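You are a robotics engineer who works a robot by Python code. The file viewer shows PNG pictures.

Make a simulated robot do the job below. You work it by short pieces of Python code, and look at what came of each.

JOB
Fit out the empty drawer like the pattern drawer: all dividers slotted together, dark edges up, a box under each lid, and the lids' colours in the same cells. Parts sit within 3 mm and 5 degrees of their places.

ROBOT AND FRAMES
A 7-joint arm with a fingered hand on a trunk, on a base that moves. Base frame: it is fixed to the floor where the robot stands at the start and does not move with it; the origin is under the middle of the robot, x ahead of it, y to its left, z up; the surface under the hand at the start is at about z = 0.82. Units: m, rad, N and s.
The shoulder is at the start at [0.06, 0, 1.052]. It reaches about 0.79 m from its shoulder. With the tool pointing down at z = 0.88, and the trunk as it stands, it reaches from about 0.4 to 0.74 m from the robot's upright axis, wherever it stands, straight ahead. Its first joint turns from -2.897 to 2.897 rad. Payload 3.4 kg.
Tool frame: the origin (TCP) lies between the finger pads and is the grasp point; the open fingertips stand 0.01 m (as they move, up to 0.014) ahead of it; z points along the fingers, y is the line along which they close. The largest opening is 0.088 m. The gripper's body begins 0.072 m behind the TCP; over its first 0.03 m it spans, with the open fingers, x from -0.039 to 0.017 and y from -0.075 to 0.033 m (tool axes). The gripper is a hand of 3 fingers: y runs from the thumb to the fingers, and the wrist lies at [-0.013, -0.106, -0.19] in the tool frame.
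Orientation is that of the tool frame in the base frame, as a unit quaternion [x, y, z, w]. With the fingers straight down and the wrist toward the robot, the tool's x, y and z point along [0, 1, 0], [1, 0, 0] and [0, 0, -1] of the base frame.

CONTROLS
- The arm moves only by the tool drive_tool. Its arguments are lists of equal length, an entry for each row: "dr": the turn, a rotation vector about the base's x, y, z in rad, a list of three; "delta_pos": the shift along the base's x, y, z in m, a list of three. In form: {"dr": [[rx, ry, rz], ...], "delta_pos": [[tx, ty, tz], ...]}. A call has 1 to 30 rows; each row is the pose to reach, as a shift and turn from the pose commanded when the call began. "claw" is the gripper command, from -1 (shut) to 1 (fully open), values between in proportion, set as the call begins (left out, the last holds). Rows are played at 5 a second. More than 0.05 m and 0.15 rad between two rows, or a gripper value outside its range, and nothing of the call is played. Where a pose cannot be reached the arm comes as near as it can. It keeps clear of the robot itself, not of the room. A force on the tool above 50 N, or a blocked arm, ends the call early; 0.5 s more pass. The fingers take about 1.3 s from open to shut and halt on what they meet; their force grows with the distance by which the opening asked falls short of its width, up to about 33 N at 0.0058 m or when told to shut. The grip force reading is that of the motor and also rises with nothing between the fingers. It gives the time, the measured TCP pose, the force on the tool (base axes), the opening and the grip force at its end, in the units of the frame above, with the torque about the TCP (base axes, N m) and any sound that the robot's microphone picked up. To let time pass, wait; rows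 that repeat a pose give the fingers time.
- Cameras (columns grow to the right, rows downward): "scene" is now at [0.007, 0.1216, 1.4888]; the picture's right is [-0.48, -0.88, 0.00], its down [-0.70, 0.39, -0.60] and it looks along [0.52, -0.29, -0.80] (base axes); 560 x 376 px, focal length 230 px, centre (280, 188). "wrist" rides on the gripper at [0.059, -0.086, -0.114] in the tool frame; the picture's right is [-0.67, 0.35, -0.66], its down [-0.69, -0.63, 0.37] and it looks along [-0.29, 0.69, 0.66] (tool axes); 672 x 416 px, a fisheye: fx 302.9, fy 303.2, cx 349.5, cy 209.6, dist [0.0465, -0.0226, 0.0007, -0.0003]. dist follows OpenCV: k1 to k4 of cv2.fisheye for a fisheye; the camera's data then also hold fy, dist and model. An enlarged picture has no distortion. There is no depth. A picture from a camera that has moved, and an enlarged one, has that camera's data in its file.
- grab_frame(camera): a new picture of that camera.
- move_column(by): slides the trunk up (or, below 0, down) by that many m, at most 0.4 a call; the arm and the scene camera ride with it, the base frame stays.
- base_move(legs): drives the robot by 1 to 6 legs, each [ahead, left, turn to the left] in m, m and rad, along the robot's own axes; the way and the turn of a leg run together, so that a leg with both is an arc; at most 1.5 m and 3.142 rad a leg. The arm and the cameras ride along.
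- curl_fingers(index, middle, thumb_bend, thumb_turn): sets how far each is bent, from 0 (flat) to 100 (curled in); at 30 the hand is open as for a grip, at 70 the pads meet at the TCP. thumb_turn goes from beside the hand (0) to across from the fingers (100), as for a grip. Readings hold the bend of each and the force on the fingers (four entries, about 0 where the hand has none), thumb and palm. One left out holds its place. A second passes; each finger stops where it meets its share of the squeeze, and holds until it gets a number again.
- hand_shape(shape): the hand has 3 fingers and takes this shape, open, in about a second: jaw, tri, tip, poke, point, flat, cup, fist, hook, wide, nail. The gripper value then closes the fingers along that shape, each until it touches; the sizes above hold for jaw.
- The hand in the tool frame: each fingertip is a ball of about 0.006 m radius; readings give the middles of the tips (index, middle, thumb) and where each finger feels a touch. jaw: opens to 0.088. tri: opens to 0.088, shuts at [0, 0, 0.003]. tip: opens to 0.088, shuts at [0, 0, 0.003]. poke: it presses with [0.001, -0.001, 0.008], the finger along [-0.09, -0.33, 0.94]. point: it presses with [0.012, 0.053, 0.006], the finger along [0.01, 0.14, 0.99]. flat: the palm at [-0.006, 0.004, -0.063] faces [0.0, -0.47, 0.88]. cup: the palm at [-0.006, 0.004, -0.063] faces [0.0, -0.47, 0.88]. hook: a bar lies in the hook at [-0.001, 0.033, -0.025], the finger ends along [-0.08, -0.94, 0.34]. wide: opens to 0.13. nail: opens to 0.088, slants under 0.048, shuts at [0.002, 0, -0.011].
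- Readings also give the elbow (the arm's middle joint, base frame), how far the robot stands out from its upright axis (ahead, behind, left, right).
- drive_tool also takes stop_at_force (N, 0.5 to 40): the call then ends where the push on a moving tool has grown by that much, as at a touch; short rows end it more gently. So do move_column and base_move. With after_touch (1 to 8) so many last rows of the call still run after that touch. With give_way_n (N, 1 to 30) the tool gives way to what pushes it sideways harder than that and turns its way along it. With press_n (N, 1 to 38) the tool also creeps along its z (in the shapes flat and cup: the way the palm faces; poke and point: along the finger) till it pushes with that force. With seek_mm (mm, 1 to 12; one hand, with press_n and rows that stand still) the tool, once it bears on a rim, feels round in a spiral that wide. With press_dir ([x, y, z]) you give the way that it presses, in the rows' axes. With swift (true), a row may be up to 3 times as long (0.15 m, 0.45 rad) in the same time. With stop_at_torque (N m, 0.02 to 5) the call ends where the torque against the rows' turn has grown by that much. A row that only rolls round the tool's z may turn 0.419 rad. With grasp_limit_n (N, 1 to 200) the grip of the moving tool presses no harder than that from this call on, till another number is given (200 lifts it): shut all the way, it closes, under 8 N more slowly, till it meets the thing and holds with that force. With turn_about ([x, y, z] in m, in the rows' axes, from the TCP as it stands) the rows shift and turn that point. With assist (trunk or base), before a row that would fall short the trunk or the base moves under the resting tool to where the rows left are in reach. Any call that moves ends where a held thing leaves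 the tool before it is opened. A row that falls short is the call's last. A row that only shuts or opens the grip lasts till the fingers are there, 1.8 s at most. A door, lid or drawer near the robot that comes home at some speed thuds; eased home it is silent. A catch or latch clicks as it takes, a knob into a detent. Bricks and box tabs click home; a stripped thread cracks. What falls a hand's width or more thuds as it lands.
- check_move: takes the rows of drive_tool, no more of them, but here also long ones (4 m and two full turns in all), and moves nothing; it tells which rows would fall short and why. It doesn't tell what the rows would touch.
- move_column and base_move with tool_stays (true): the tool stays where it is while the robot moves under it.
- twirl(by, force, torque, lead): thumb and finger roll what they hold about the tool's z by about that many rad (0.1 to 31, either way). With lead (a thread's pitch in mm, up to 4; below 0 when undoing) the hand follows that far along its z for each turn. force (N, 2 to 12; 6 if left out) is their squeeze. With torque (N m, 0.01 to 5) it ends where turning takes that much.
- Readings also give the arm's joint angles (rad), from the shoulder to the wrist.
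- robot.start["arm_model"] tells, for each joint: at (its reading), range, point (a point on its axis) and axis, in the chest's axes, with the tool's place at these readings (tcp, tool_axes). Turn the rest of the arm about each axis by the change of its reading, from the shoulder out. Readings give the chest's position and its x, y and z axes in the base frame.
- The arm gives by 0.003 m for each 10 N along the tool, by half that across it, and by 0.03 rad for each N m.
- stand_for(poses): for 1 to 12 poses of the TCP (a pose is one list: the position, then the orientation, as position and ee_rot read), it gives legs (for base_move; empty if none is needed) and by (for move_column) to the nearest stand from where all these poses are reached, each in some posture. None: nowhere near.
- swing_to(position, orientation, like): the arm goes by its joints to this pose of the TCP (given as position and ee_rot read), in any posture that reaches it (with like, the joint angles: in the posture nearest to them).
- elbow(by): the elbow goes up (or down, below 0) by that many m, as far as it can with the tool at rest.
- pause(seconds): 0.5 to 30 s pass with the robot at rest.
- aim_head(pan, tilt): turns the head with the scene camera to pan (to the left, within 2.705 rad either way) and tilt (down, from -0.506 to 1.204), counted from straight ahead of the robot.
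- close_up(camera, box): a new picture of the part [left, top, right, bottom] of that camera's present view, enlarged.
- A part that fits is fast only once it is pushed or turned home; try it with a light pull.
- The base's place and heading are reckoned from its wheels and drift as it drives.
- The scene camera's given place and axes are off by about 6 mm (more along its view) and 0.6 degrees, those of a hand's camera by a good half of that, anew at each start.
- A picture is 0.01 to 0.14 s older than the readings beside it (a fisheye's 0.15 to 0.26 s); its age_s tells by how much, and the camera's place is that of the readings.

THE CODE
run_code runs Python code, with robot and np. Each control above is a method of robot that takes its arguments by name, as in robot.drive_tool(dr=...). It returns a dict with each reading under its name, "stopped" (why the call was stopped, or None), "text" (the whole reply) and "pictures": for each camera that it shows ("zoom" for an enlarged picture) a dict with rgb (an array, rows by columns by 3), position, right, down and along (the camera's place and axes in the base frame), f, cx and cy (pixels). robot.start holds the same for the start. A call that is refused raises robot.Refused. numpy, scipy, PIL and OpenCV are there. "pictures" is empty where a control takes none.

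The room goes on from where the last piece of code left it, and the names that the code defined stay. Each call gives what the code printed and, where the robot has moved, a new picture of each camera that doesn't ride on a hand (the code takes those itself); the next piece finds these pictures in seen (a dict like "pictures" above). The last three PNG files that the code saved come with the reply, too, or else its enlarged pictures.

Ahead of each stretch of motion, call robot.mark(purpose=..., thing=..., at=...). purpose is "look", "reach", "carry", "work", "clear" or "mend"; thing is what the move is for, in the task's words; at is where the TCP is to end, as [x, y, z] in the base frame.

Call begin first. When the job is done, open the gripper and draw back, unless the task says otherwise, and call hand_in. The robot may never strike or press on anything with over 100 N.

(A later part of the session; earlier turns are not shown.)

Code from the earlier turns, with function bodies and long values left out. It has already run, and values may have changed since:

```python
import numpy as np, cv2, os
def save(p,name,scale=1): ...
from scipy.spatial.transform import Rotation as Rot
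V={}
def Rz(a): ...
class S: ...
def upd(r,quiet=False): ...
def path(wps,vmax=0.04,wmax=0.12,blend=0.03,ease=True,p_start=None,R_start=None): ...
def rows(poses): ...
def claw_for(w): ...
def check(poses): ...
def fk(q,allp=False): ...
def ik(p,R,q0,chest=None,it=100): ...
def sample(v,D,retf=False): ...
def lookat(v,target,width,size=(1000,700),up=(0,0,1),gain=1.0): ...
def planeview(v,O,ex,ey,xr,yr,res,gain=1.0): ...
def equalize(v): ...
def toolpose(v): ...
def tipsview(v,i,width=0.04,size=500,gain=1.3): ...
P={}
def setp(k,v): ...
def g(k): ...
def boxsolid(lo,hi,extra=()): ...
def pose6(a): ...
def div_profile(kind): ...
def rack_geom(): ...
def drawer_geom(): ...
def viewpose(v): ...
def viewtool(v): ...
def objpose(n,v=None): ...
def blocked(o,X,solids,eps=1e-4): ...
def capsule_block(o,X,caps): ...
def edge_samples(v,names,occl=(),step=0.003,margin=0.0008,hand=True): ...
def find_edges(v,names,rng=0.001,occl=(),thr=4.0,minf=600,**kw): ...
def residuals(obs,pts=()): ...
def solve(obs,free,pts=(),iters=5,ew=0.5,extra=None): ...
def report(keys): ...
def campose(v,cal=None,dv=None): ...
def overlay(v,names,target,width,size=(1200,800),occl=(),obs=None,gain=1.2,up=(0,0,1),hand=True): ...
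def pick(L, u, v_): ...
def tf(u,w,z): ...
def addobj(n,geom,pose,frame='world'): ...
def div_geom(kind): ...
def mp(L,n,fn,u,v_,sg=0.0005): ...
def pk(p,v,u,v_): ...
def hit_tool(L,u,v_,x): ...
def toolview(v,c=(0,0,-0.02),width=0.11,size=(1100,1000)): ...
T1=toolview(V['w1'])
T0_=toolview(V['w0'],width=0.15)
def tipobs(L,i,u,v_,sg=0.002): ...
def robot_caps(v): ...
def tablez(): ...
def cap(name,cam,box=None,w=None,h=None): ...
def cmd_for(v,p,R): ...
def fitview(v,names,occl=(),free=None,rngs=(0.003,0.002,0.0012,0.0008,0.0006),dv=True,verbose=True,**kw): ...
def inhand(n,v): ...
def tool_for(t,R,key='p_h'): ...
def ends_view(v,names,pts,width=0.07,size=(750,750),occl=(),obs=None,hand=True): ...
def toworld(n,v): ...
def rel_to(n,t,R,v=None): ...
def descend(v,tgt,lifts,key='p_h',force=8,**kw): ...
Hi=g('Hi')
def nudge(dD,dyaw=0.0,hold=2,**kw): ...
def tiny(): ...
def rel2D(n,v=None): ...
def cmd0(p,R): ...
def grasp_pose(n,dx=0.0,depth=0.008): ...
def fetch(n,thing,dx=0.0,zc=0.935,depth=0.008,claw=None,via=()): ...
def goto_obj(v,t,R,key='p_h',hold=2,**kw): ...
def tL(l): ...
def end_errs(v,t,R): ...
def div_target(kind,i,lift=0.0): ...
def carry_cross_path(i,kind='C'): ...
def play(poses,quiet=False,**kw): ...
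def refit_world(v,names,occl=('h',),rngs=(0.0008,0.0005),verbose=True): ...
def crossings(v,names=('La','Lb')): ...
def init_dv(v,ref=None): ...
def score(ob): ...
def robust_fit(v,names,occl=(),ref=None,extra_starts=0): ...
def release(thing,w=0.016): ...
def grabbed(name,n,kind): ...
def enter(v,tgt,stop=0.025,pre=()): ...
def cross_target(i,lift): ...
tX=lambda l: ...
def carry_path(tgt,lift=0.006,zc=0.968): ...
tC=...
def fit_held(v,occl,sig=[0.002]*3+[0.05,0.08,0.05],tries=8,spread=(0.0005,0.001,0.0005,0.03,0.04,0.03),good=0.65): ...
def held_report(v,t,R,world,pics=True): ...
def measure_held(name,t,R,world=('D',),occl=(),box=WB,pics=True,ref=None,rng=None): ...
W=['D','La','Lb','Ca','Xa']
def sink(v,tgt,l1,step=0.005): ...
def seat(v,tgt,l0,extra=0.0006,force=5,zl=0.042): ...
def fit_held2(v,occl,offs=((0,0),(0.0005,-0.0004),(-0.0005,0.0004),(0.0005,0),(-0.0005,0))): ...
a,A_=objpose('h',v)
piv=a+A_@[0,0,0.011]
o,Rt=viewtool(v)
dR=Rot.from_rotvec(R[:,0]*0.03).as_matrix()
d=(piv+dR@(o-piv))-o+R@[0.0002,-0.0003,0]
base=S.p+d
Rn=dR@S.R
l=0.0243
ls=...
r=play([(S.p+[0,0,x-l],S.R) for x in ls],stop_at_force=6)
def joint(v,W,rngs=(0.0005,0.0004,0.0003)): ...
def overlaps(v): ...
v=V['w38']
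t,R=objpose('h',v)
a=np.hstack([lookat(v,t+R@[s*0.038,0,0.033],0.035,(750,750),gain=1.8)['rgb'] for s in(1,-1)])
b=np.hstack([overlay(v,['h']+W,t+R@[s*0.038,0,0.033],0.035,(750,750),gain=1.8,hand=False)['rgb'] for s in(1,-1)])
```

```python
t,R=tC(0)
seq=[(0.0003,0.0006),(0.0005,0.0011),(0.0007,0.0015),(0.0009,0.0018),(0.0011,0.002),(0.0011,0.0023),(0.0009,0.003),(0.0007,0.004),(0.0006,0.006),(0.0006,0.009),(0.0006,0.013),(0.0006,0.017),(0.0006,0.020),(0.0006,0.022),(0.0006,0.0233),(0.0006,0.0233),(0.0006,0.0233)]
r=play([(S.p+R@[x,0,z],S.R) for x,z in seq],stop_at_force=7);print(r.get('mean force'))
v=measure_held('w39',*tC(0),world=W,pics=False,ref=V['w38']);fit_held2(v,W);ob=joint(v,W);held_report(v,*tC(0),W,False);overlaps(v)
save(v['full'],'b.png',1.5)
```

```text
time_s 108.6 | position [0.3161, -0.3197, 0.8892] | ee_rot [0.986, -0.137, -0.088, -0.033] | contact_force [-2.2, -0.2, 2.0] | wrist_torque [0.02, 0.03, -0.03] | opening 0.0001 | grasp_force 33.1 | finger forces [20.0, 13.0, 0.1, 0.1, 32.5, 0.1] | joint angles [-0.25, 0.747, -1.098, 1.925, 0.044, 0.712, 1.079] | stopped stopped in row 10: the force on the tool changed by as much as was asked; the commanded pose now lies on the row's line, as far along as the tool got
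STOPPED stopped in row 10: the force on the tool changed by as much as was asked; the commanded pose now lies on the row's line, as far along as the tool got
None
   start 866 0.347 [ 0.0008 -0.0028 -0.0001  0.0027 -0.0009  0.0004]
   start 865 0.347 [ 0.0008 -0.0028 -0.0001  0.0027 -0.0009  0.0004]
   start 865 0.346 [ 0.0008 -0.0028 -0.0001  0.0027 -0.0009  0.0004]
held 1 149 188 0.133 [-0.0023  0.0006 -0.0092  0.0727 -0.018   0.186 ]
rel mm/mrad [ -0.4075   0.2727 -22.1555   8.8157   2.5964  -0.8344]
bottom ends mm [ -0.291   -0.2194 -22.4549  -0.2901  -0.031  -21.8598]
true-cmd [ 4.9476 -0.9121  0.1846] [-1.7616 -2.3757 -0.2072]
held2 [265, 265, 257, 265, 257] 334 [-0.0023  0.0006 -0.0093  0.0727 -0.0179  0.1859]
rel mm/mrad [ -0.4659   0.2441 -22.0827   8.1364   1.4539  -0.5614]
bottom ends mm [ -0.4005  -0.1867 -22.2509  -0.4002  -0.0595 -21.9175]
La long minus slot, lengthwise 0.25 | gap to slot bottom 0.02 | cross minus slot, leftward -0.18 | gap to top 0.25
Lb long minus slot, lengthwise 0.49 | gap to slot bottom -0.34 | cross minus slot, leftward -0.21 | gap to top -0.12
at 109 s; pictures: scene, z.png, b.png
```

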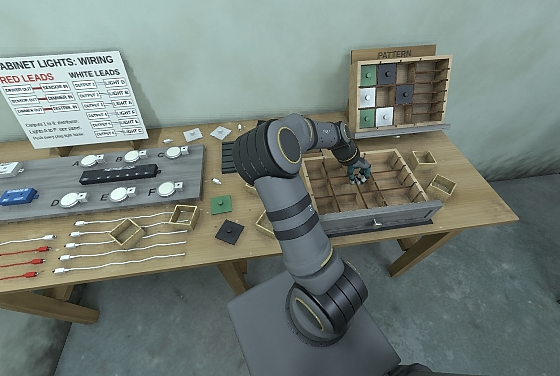

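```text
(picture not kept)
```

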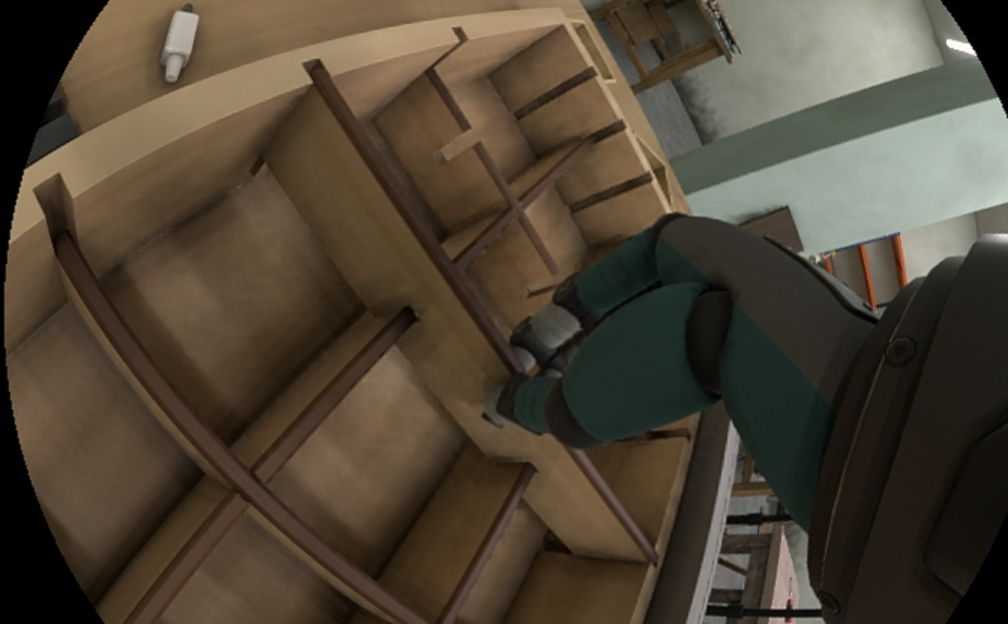

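```python
t,R=tC(0)
r=play([(S.p+R@[0,0,-z],S.R) for z in(0.003,0.0055,0.0045,0.003,0.0022,0.0022,0.0022)]);print(r.get('mean force'))
v=measure_held('w40',*tC(0),world=W,pics=False,ref=V['w39']);fit_held2(v,W);ob=joint(v,W);held_report(v,*tC(0),W,False);overlaps(v)
t,R=objpose('h',v)
a=np.hstack([lookat(v,t+R@[s*0.038,0,0.033],0.035,(750,750),gain=1.8)['rgb'] for s in(1,-1)])
b=np.hstack([overlay(v,['h']+W,t+R@[s*0.038,0,0.033],0.035,(750,750),gain=1.8,hand=False)['rgb'] for s in(1,-1)])
save(np.vstack([a,b]),'b.png')
```

```text
time_s 110.0 | position [0.3156, -0.319, 0.8918] | ee_rot [0.986, -0.137, -0.088, -0.033] | contact_force [0.7, -1.0, -0.5] | wrist_torque [0.01, 0.0, -0.01] | opening 0.0 | grasp_force 33.0 | finger forces [19.6, 12.8, 0.1, 0.0, 31.6, 0.0] | joint angles [-0.255, 0.742, -1.103, 1.929, 0.04, 0.714, 1.079] | stopped None
[0.04, -0.71, 0.38]
   start 692 0.474 [-0.0023  0.0013 -0.0006  0.003  -0.0007  0.0006]
   start 691 0.478 [-0.0023  0.0013 -0.0006  0.003  -0.0007  0.0006]
   start 689 0.479 [-0.0023  0.0013 -0.0006  0.003  -0.0007  0.0006]
held 1 138 173 0.138 [-0.0022  0.0007 -0.009   0.0743 -0.0193  0.1815]
rel mm/mrad [ -0.6617   0.1856 -23.406    5.7687  -4.3732   1.1964]
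bottom ends mm [ -0.8601   0.0607 -22.9063  -0.8578  -0.2103 -23.9081]
true-cmd [ 4.8871 -0.7125 -0.4929] [-2.3109  0.4257 -0.8971]
held2 [248, 244, 248, 246, 248] 315 [-0.0022  0.0007 -0.009   0.0745 -0.019   0.1812]
rel mm/mrad [ -0.5276   0.225  -23.5272   6.7897  -3.3428   0.8331]
bottom ends mm [ -0.679    0.0126 -23.1456  -0.6777  -0.1755 -23.9114]
La long minus slot, lengthwise 0.51 | gap to slot bottom 1.28 | cross minus slot, leftward -0.21 | gap to top 1.52
Lb long minus slot, lengthwise 0.86 | gap to slot bottom 1.14 | cross minus slot, leftward -0.23 | gap to top 1.37
at 110 s; pictures: scene, z.png, b.png
```

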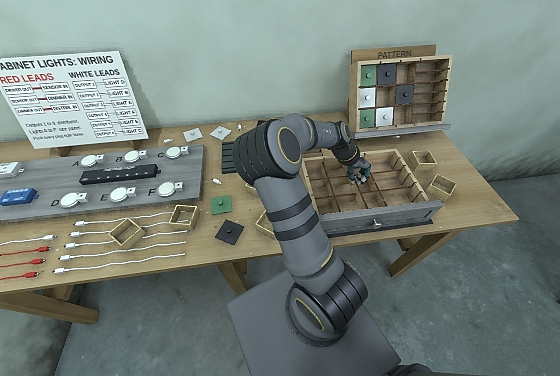

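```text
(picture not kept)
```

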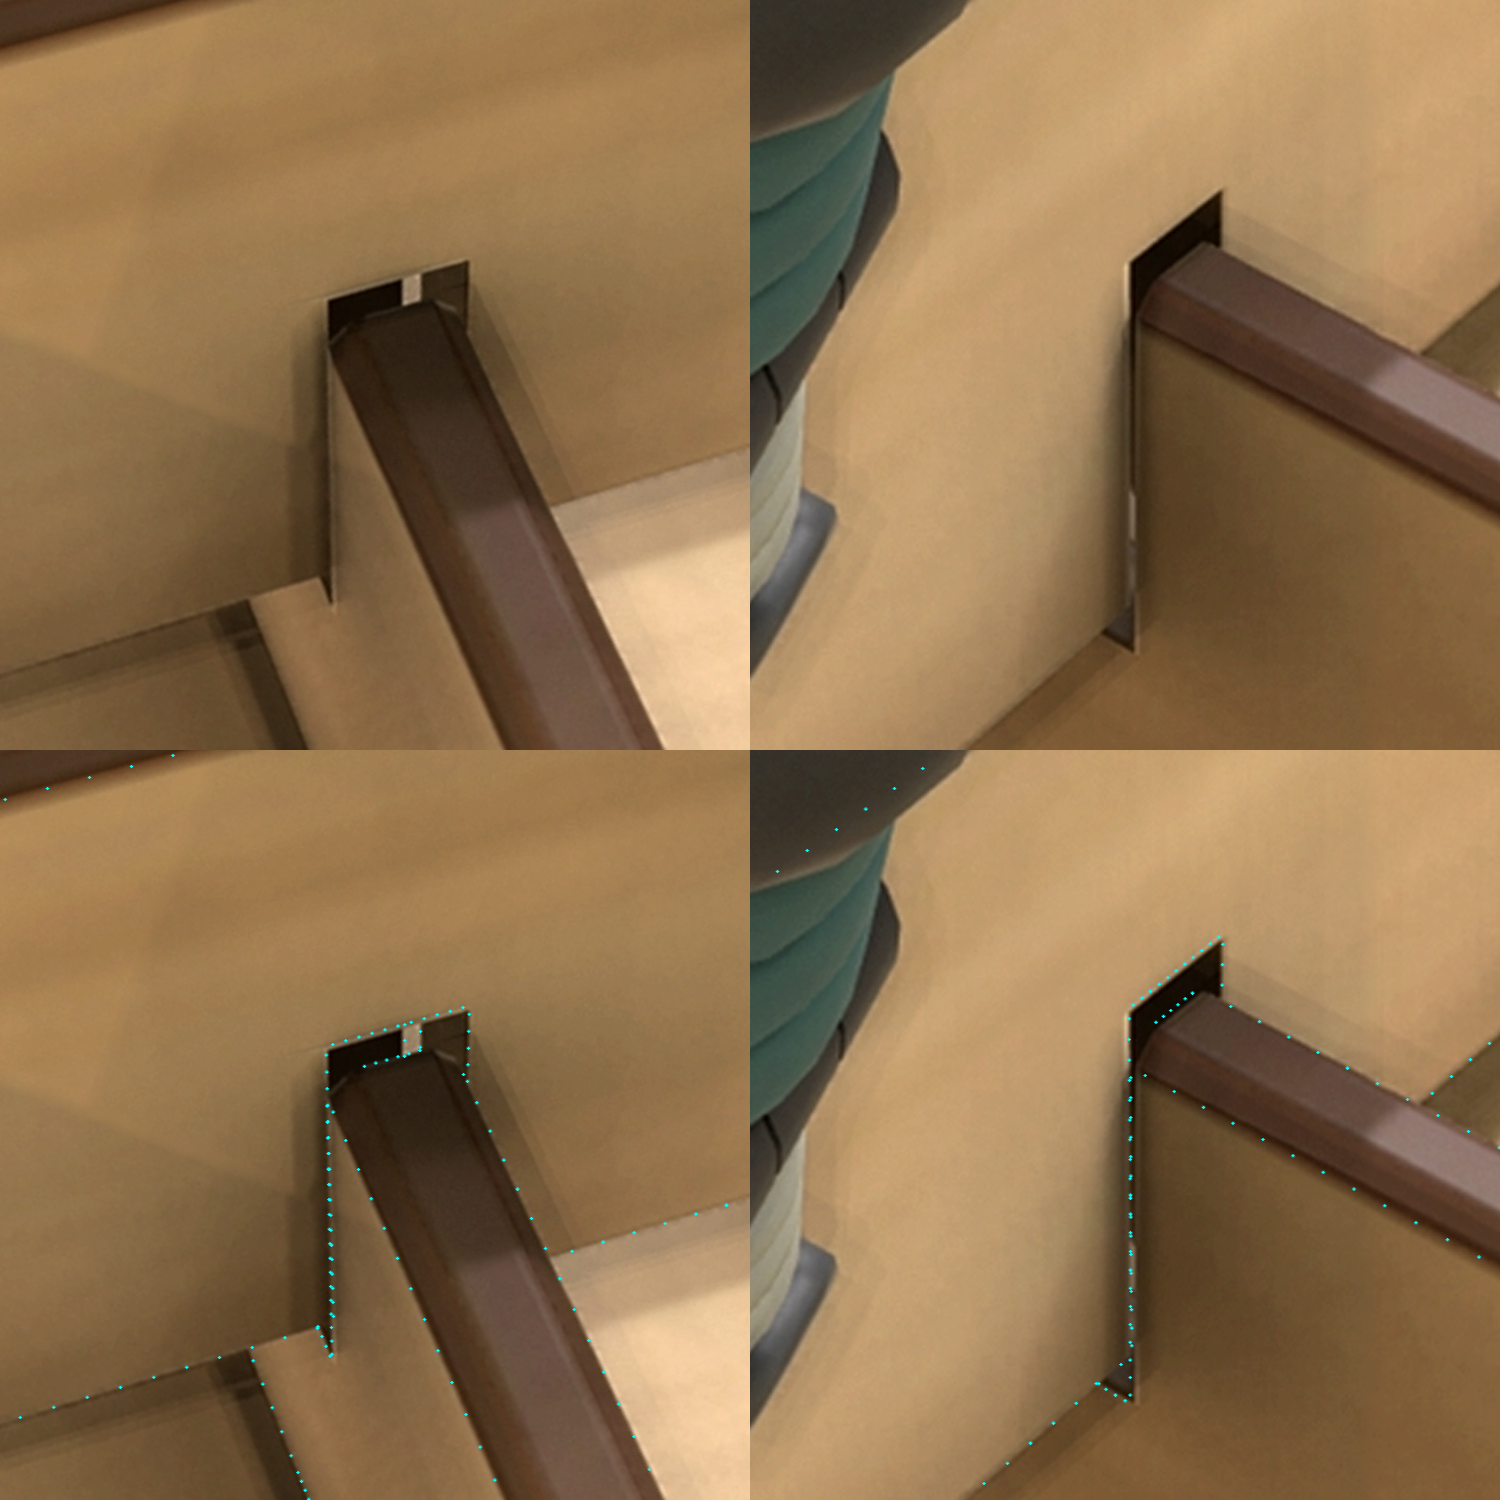

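```python
t,R=tC(0)
r=play([(S.p+R@[0.0006,-0.0002,0.0004],S.R)]*3);print(r.get('mean force'))
def cross_check(name,ref):
    v=measure_held(name,*tC(0),world=W,pics=False,ref=ref);fit_held2(v,W);ob=joint(v,W,(0.0008,0.0005,0.0004,0.0003));held_report(v,*tC(0),W,False);overlaps(v)
    t,R=objpose('h',v)
    save(np.hstack([lookat(v,t+R@[s*0.038,0,0.033],0.035,(750,750),gain=1.8)['rgb'] for s in(1,-1)]),'b.png');return v
v=cross_check('w41',V['w40'])
```

```text
time_s 110.7 | position [0.3161, -0.3191, 0.8916] | ee_rot [0.986, -0.137, -0.089, -0.033] | contact_force [-0.6, -2.0, -0.7] | wrist_torque [0.0, 0.02, 0.02] | opening 0.0 | grasp_force 32.9 | finger forces [20.1, 13.2, 0.0, 0.0, 30.8, 0.1] | joint angles [-0.255, 0.744, -1.101, 1.925, 0.04, 0.716, 1.079] | stopped None
[-1.52, -1.95, -0.46]
   start 1071 0.195 [-0.0018 -0.0005  0.0002  0.0026 -0.0006  0.0008]
held 1 139 188 0.169 [-0.0025  0.001  -0.0087  0.0731 -0.0187  0.1823]
rel mm/mrad [ -0.4744   0.4455 -22.9868   7.5677  -2.1586  -0.3628]
bottom ends mm [ -0.5721   0.0616 -22.7413  -0.5716   0.1465 -23.2351]
true-cmd [ 4.5576 -0.7432 -0.2762] [-1.9232 -1.1588 -0.4165]
held2 [252, 250, 252, 265, 252] 338 [-0.0022  0.0007 -0.009   0.0736 -0.0201  0.1817]
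rel mm/mrad [ -0.4974   0.3531 -22.9963   7.5066  -2.3496  -0.2311]
bottom ends mm [ -0.6038  -0.0131 -22.7288  -0.6032   0.0418 -23.2665]
La long minus slot, lengthwise 0.39 | gap to slot bottom 0.79 | cross minus slot, leftward -0.37 | gap to top 1.03
Lb long minus slot, lengthwise 0.82 | gap to slot bottom 0.47 | cross minus slot, leftward -0.22 | gap to top 0.71
at 111 s; pictures: scene, z.png, b.png
```

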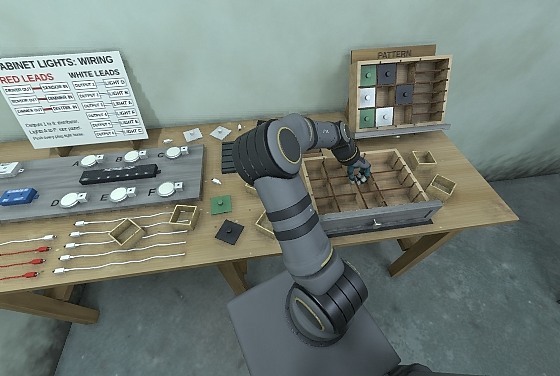

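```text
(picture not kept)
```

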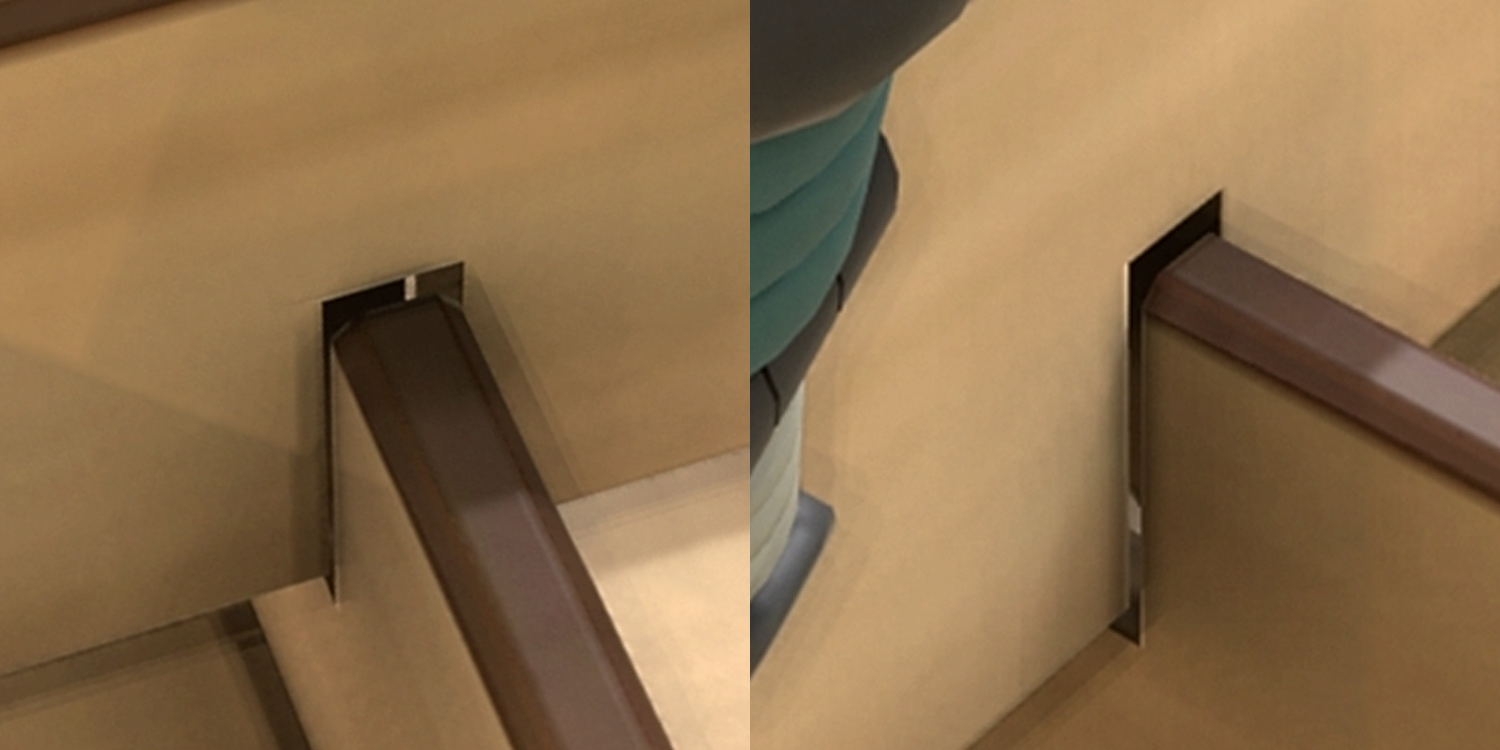

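```python
t,R=tC(0);Rn=Rot.from_rotvec(-R[:,0]*0.012).as_matrix()@S.R
zs=[0.0002,0.0006,0.0011,0.0017,0.0025,0.0035,0.005,0.008,0.012,0.016,0.019,0.0215,0.023,0.0238,0.0238,0.0238]
r=play([(S.p+R@[0,-0.0001,z],Rn) for z in zs],stop_at_force=8);print(r.get('mean force'))
v=cross_check('w42',V['w41'])
```

```text
time_s 114.1 | position [0.3169, -0.3198, 0.8671] | ee_rot [0.986, -0.138, -0.085, -0.028] | contact_force [-0.5, -2.5, 0.6] | wrist_torque [0.03, 0.06, 0.03] | opening 0.0 | grasp_force 32.9 | finger forces [20.3, 13.6, 0.1, 0.0, 30.8, 0.1] | joint angles [-0.234, 0.798, -1.059, 1.941, 0.066, 0.653, 1.107] | stopped None
[-1.01, -2.82, 1.95]
   start 908 0.272 [-0.0009  0.001   0.001   0.0032 -0.001   0.0002]
   start 910 0.274 [-0.0009  0.001   0.001   0.0032 -0.001   0.0002]
   start 910 0.272 [-0.0009  0.001   0.001   0.0032 -0.001   0.0002]
held 1 128 151 0.119 [-0.0022  0.0006 -0.0093  0.0708 -0.0135  0.1799]
rel mm/mrad [-0.0304 -0.1606 -0.2533  2.3072  3.0892 -2.3301]
bottom ends mm [ 0.1081 -0.5311 -0.6075  0.1098  0.0014  0.1002]
true-cmd [ 4.6506 -0.8021  0.1769] [-3.3899 -8.7643 -0.2576]
held2 [227, 208, 223, 228, 208] 269 [-0.0021  0.0006 -0.0094  0.0708 -0.014   0.1799]
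rel mm/mrad [-0.0564 -0.2345 -0.2566  1.5558  3.1042 -2.2796]
bottom ends mm [ 0.0828 -0.5655 -0.6124  0.0845 -0.0442  0.0986]
La long minus slot, lengthwise -0.29 | gap to slot bottom -21.71 | cross minus slot, leftward 0.17 | gap to top -21.47
Lb long minus slot, lengthwise 0.26 | gap to slot bottom -22.40 | cross minus slot, leftward 0.18 | gap to top -22.17
at 114 s; pictures: scene, z.png, b.png
```

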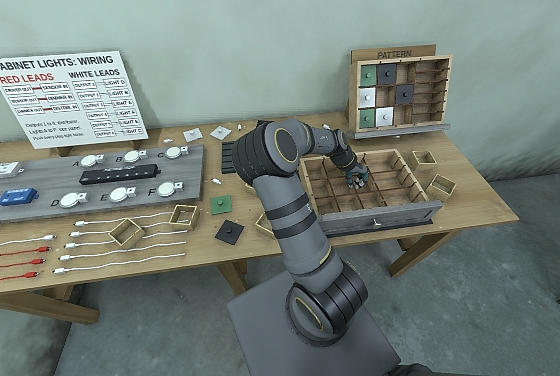

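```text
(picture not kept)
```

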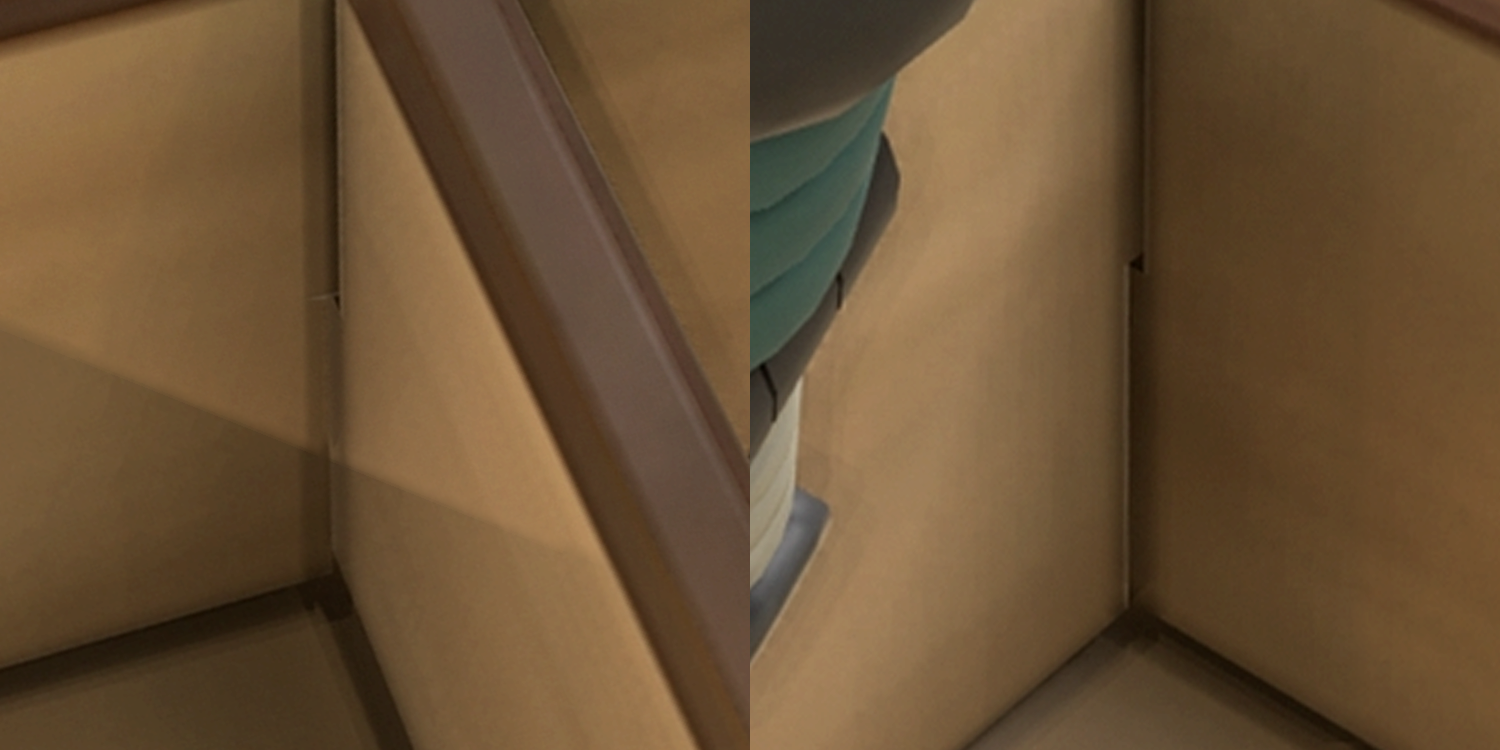

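```python
addobj('Cb',lambda:div_geom('C'),rel2D('h',V['w42']),'D');print(P['p_Cb'])
for n,a in dict(La=[-0.16855,0.0378,0.0207,-0.0001,0.002,0.0],Lb=[-0.1685,-0.0382,0.0207,-0.0003,-0.002,0.0002],Cb=[-0.1488,-0.0002,0.0207,np.pi/2,0,0]).items(): P['p_'+n][:]=a
T2=toolview(V['w13'],c=(0,0,-0.025),width=0.11,size=(1100,1100));save(T2,'a.png')
setp('tab',0.0065)
t,R=objpose('S2');save(np.hstack([overlay(V['s0'],['S1','S2','S3'],t+R@[0.055,0,0.015],0.1,(750,900),occl=['rack'],hand=False)['rgb'],overlay(V['w26'],['S1','S2','S3'],t+R@[0.055,0,0.015],0.12,(750,900),occl=['rack'],gain=1.5,hand=False)['rgb']]),'b.png')
```

```text
[-0.1486 -0.      0.0204  1.5685  0.0016  0.0031]
at 114 s; pictures: a.png, b.png
```

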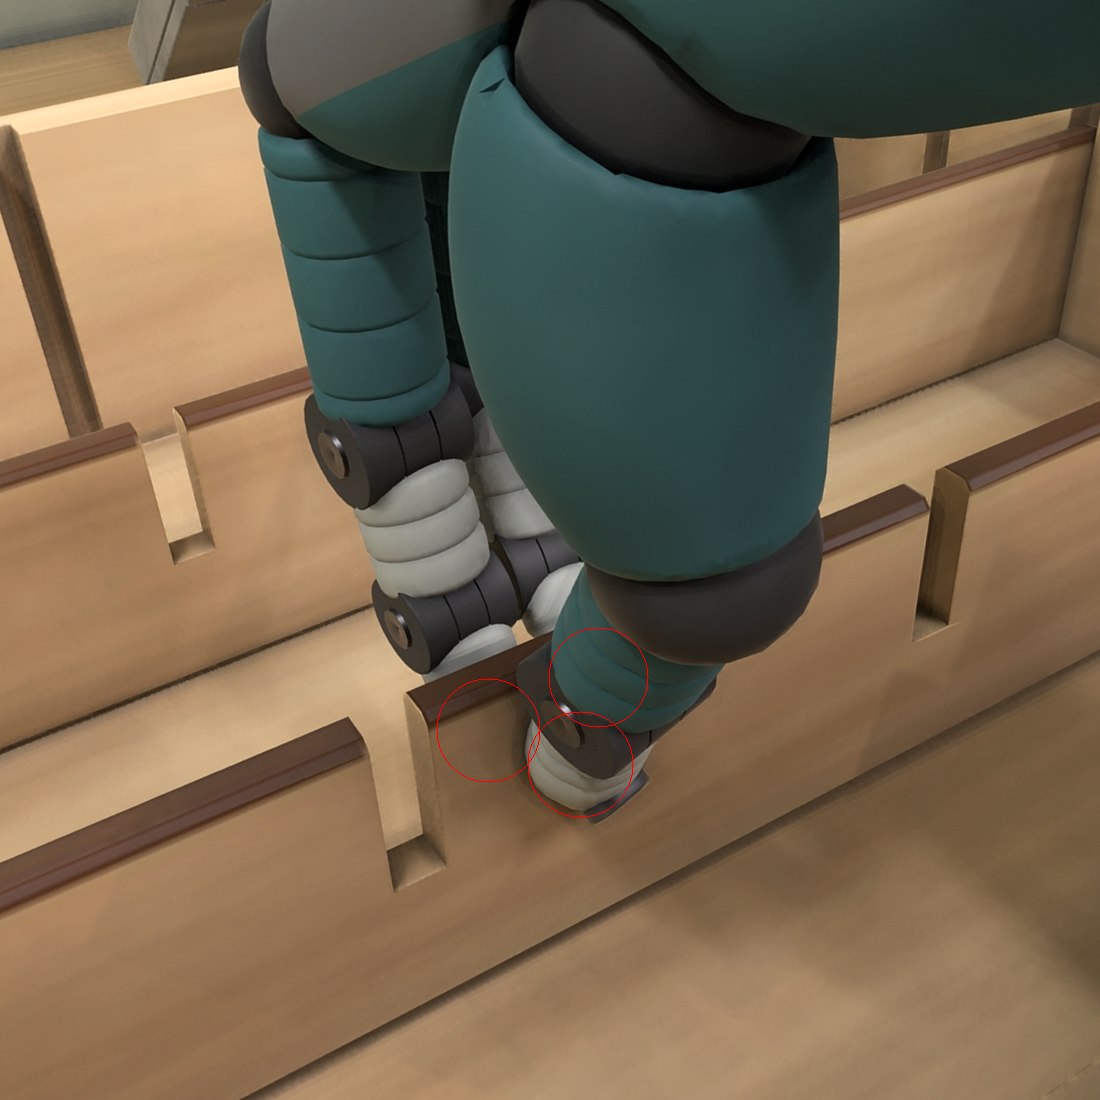

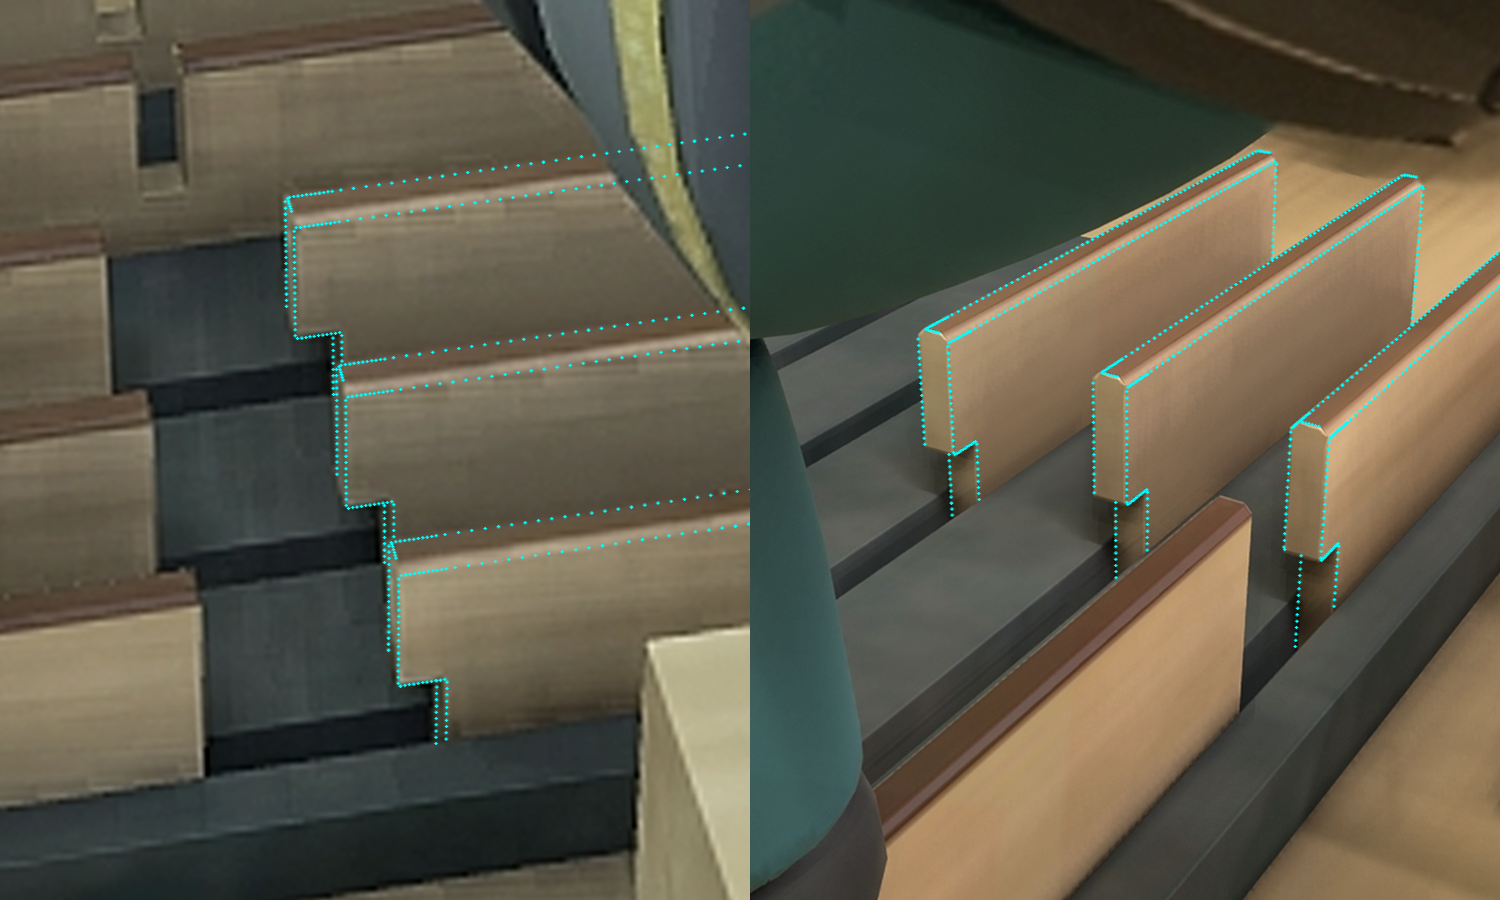

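```python
def rad(L,p,px): 
    o,R=viewtool(L['view']);return px/L['f']*np.linalg.norm(o+R@p-L['position'])
for n,u,v_,x,px in(('PIP',336,453,0.0135,61),('DIP',400,628,0.012,52),('MCP',300,75,0.008,65),('tIP',570,722,0.0075,68),('tMCP',705,560,-0.002,118),('tIPx',703,680,0,0)):
    p=hit_tool(T2 if px else T1,u,v_,x);print(n,p,rad(T2,p,px))
print('22mm PIP',hit_tool(T1,279,288,0.0135),'DIP',hit_tool(T1,343,458,0.012),'tIP',hit_tool(T1,648,706,0.0075),'tMCP',hit_tool(T1,767,480,-0.002))
print('88mm PIP',hit_tool(T0_,334,310,0.0135),'DIP',hit_tool(T0_,341,392,0.012),'tIP',hit_tool(T0_,712,755,0.0075),'tMCP',hit_tool(T0_,718,495,-0.002))
```

```text
PIP [ 0.0135  0.0196 -0.0304] 0.006353611938246314
DIP [ 0.012   0.0113 -0.0115] 0.00566692173499584
MCP [ 0.008   0.0305 -0.0649] 0.006510290111132538
tIP [ 0.0075 -0.0151 -0.018 ] 0.006435382990847339
tMCP [-0.002  -0.021  -0.0378] 0.010036009252574179
tIPx [ 0.     -0.0259 -0.0148] 0.0
22mm PIP [ 0.0135  0.0301 -0.0303] DIP [ 0.012   0.0226 -0.0118] tIP [ 0.0075 -0.0275 -0.0178] tMCP [-0.002  -0.0283 -0.0398]
88mm PIP [ 0.0135  0.0349 -0.0335] DIP [ 0.012   0.0423 -0.0139] tIP [ 0.0075 -0.044  -0.0173] tMCP [-0.002  -0.0298 -0.0396]
at 114 s; pictures: none, as the robot has not moved
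```

```python
release('last cross divider')
W=['D','La','Lb','Ca','Cb','Xa']
def short_target(j,lift):
    """j: 0 far, 1 middle, 2 near"""
    t,R=objpose('D');s=(1-j)*g('qs');a=P['p_Xa'];xa,Xa_=objpose('Xa');slot=R.T@(xa+Xa_@[s,0,0]-t)
    xl=slot[0]+g('t')/2-0.001;yl=slot[1];yr=s;yaw=(yl-yr)/(g('LS')-0.005)
    return t+R@[xl-g('LS')/2,(yl+yr)/2,g('Hi')-g('H')-lift+0.0002],R@Rz(yaw)
print([P['p_S%d'%i] for i in(1,2,3)])
r=fetch('S3','first short divider',dx=0.02)
v=grabbed('w43','S3','S')
ok=r['grasp_force']>25 and abs(P['p_h'][0]+0.02)<0.004
if ok:
    P['p_h'][[1,3,4,5]]=[0.0012,0.01,0.06,0.02]
    tS=lambda l:short_target(0,l)
    ps=carry_path(tS,lift=0.007,zc=0.955);c=check(ps);print(len(ps),c[:200])
    if c.startswith('every'):
        robot.mark(purpose='carry',thing='first short divider',at=[float(x) for x in tool_for(*tS(0))[0]])
        r=play(ps);print(r['touch'],r['fingertips'])
        v=measure_held('w44',*tS(Hi),world=W);save(v['full'],'b.png',1.4)
```

```text
[array([ 0.5215, -0.2656,  0.8691, -0.3491, -0.0084,  0.    ]), array([ 0.5534, -0.2773,  0.8689, -0.3511,  0.0008,  0.    ]), array([ 0.5854, -0.2889,  0.8689, -0.3499, -0.0002,  0.0002])]
20 every row is in reach
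fingertips at the last pose, as now bent (base frame): [[0.607, -0.27, 0.857], [0.602, -0.283, 0.857], [0.578, -0.264, 0.859]]
time_s 120.6 | position [0.5924, -0.2682, 0.8602] | ee_rot [0.822, 0.57, 0.001, -0.004] | contact_force [-0.5, 0.8, 0.3] | wrist_torque [0.03, 0.03, -0.04] | opening 0.0164 | grasp_force 0.0 | finger forces [0.0, 0.0, 0.0, 0.1, 0.1, 0.0] | joint angles [0.52, 0.85, 0.002, 1.321, 0.291, 0.349, -0.403] | stopped None
time_s 121.8 | position [0.5924, -0.2683, 0.86] | ee_rot [0.822, 0.57, 0.001, -0.004] | contact_force [0.9, -0.9, 0.1] | wrist_torque [-0.02, -0.03, -0.04] | opening 0.0034 | grasp_force 33.3 | finger forces [20.4, 9.4, 0.0, 0.1, 28.7, 0.0] | joint angles [0.52, 0.85, 0.002, 1.321, 0.291, 0.349, -0.403] | stopped None
[[0.0049, 0.0013, 0.0034], [-0.0073, 0.0009, 0.0019], [-0.0002, -0.0049, 0.0012]] [[0.0049, 0.0041, 0.0024], [-0.0081, 0.005, 0.002], [-0.0001, -0.0077, 0.0015]]
   start 210 0.258 [-0.001  -0.0019 -0.0004  0.     -0.0003  0.0005]
   start 210 0.258 [-0.001  -0.0019 -0.0004  0.     -0.0003  0.0005]
   start 210 0.259 [-0.001  -0.0019 -0.0004  0.     -0.0003  0.0005]
[-0.0208  0.0004 -0.0093 -0.0079 -0.0018 -0.0043]
w43 (69, 0.4760219399232246, 0.855072463768116) {'h': 69}
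p_h        [-0.0209 -0.0004 -0.01   -0.0071  0.0044  0.0018] +- [0.0001 0.0004 0.0005 0.0049 0.0118 0.0057]
17 every row is in reach
fingertips at the last pose, as now bent (base frame): [[0.355, -0.449, 0.935], [0.352, -0.461, 0.936], [0.342, -0.449, 0.936]]
time_s 125.6 | position [0.3487, -0.4518, 0.9365] | ee_rot [0.819, 0.574, 0.01, 0.029] | contact_force [-0.3, 0.2, -0.3] | wrist_torque [-0.01, -0.04, -0.03] | opening 0.0012 | grasp_force 33.5 | finger forces [21.4, 10.4, 0.0, 0.0, 31.9, 0.0] | joint angles [1.356, 0.593, 0.246, 1.525, 0.641, 0.623, -1.295] | stopped None
[[0.0047, 0.001, 0.0033], [-0.0073, 0.0023, 0.0021], [0.0002, -0.0039, 0.0026]] [[0.0049, 0.0041, 0.0024], [-0.0076, 0.0051, 0.003], [0.001, -0.0072, 0.0004]]
held 1 68 104 0.275 [-0.021   0.0018 -0.01   -0.0222  0.132   0.0392]
   start 768 0.391 [-0.001   0.0037 -0.0029  0.0014 -0.0004  0.0011]
   start 768 0.393 [-0.001   0.0037 -0.0029  0.0014 -0.0004  0.0011]
   start 768 0.391 [-0.001   0.0037 -0.0029  0.0014 -0.0004  0.0011]
held 7 67 104 0.218 [-0.021   0.0018 -0.01   -0.0225  0.132   0.0396]
rel mm/mrad [  0.0553  -0.3032  -5.7255  76.0757  18.7919 -22.4583]
bottom ends mm [ 0.8384 -5.0372 -7.0342  0.8895 -2.4471 -4.6938]
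true-cmd [ 1.6561  0.0451 -0.6064] [ 3.7173  2.8365 -6.339 ]
at 126 s; pictures: scene, c.png, a.png, b.png
```

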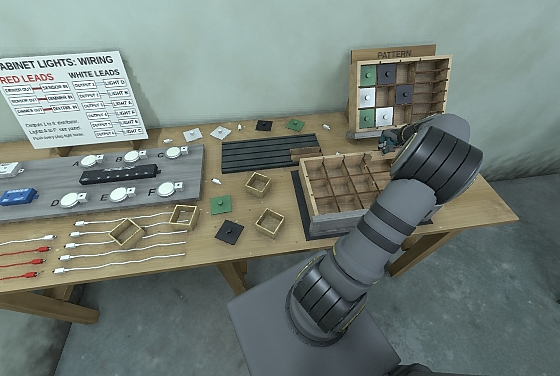

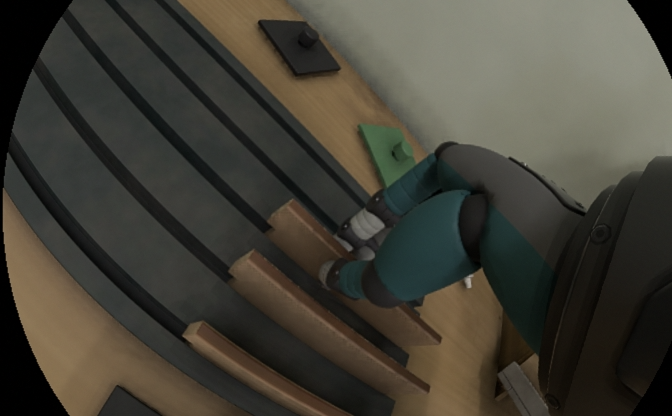

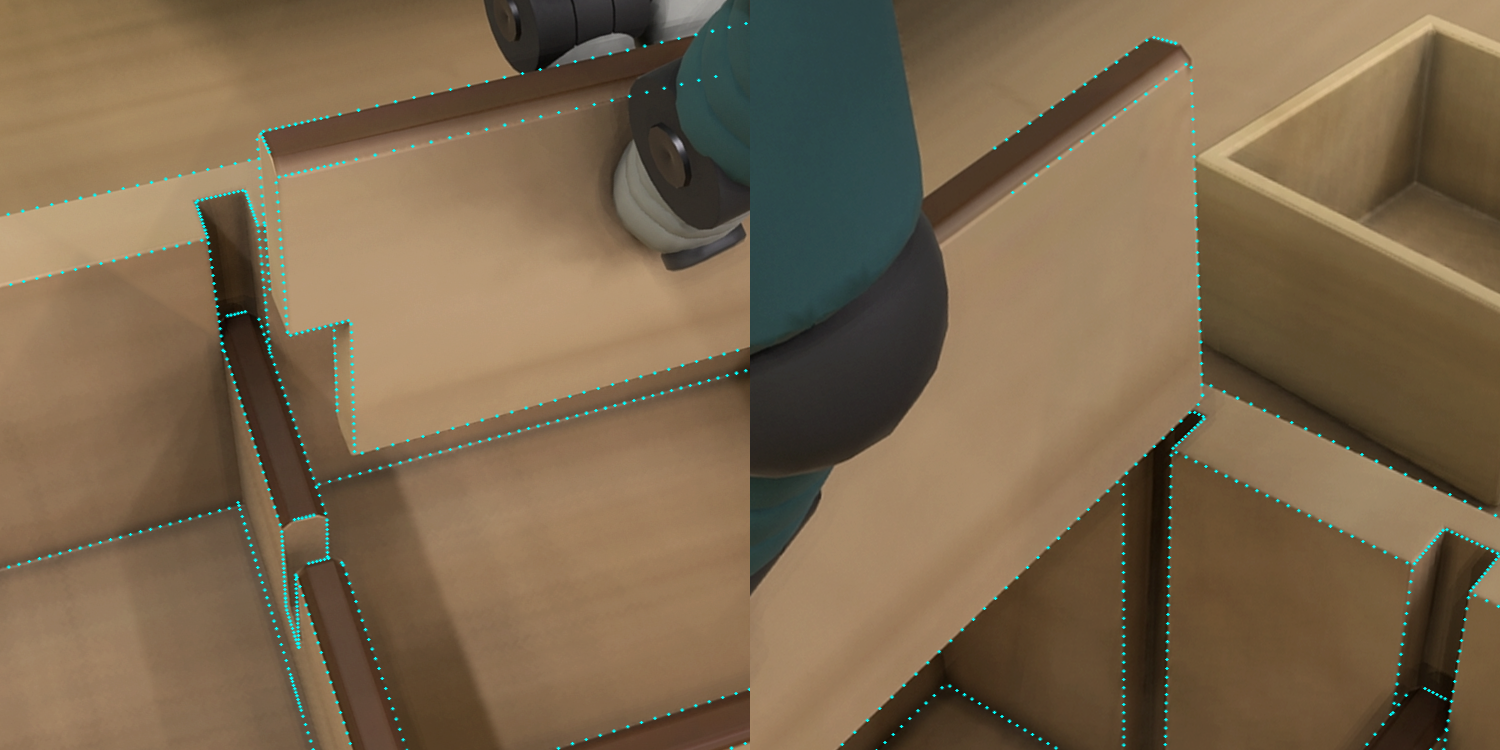

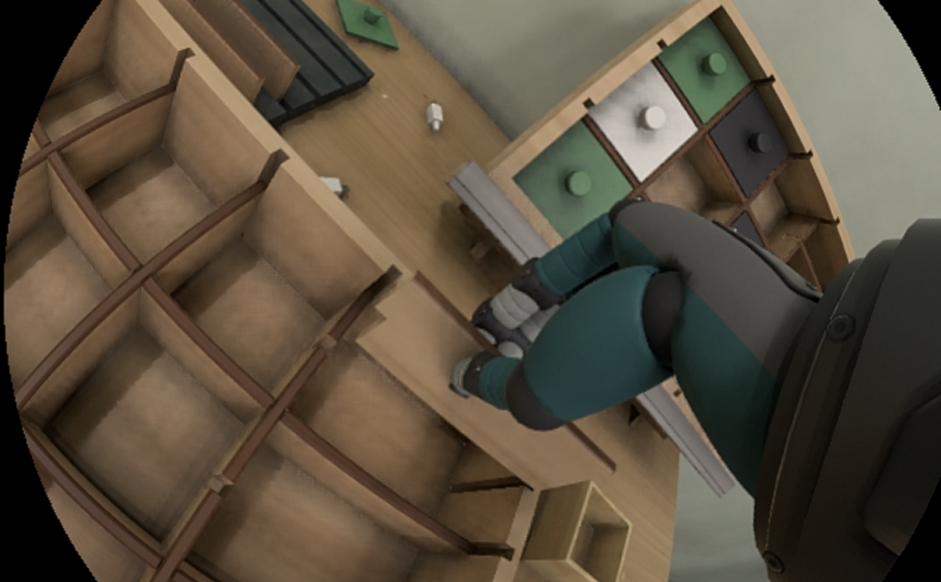

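```python
_dg2=div_geom
def div_geom(kind):
    sol,E=_dg2(kind)
    if kind=='S':
        t=g('t')/2;L=g('LS');z=g('H')-g('sdb')
        E=[e for e in E if e[2]!='face']+[([L/2,-t,z],[L/2,t,z],'any',None)]
    return sol,E
v=V['w44'];ob=joint(v,W,(0.0008,0.0005,0.0004));print(score(ob),len(residuals(ob)))
for n in W[1:]: print(n,1000*P['p_'+n])
o2=fitview(v,['h'],occl=W,free={'p_h':[0.002]*3+[0.02,0.03,0.02],'tab':0.0003,'sdb':0.0003},dv=False,rngs=(0.0008,0.0005,0.0004),step=0.0015)
held_report(v,*tS(Hi),W,False)
t,R=objpose('h',v)
save(np.hstack([overlay(v,['h']+W,t+R@[s*0.052,0,0.025],0.06,(750,900),gain=1.3,obs=o2)['rgb'] for s in(1,-1)]),'b.png')
```

```text
1848.1715425042312 2457
La [-168.5123   37.7575   20.7895    0.0801    0.39      0.0544]
Lb [-168.3758  -38.2671   20.7164   -0.2482    0.3552    0.2076]
Ca [ -72.5242    0.0902   21.0516 1570.8849    3.0725    0.6114]
Cb [-148.7885   -0.0363   20.671  1570.7717    0.7074    0.0084]
Xa [-224.7347   -0.2275   20.5554 1571.071    -5.5058   -0.5236]
w44 (147, 0.09815450581052192, 0.9931972789115646) {'h': 147}
p_h        [-0.0211  0.002  -0.0098 -0.0212  0.1333  0.0377] +- [0.0001 0.0003 0.0004 0.0029 0.0043 0.0035]
tab        [0.0062] +- [0.0001]
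sdb        [0.0233] +- [0.0002]
rel mm/mrad [ -0.1672  -0.0487  -5.4469  77.7149  18.3399 -20.8032]
bottom ends mm [ 0.6001 -4.7571 -6.7311  0.6459 -2.3639 -4.4502]
at 126 s; pictures: z.png, b.png
```

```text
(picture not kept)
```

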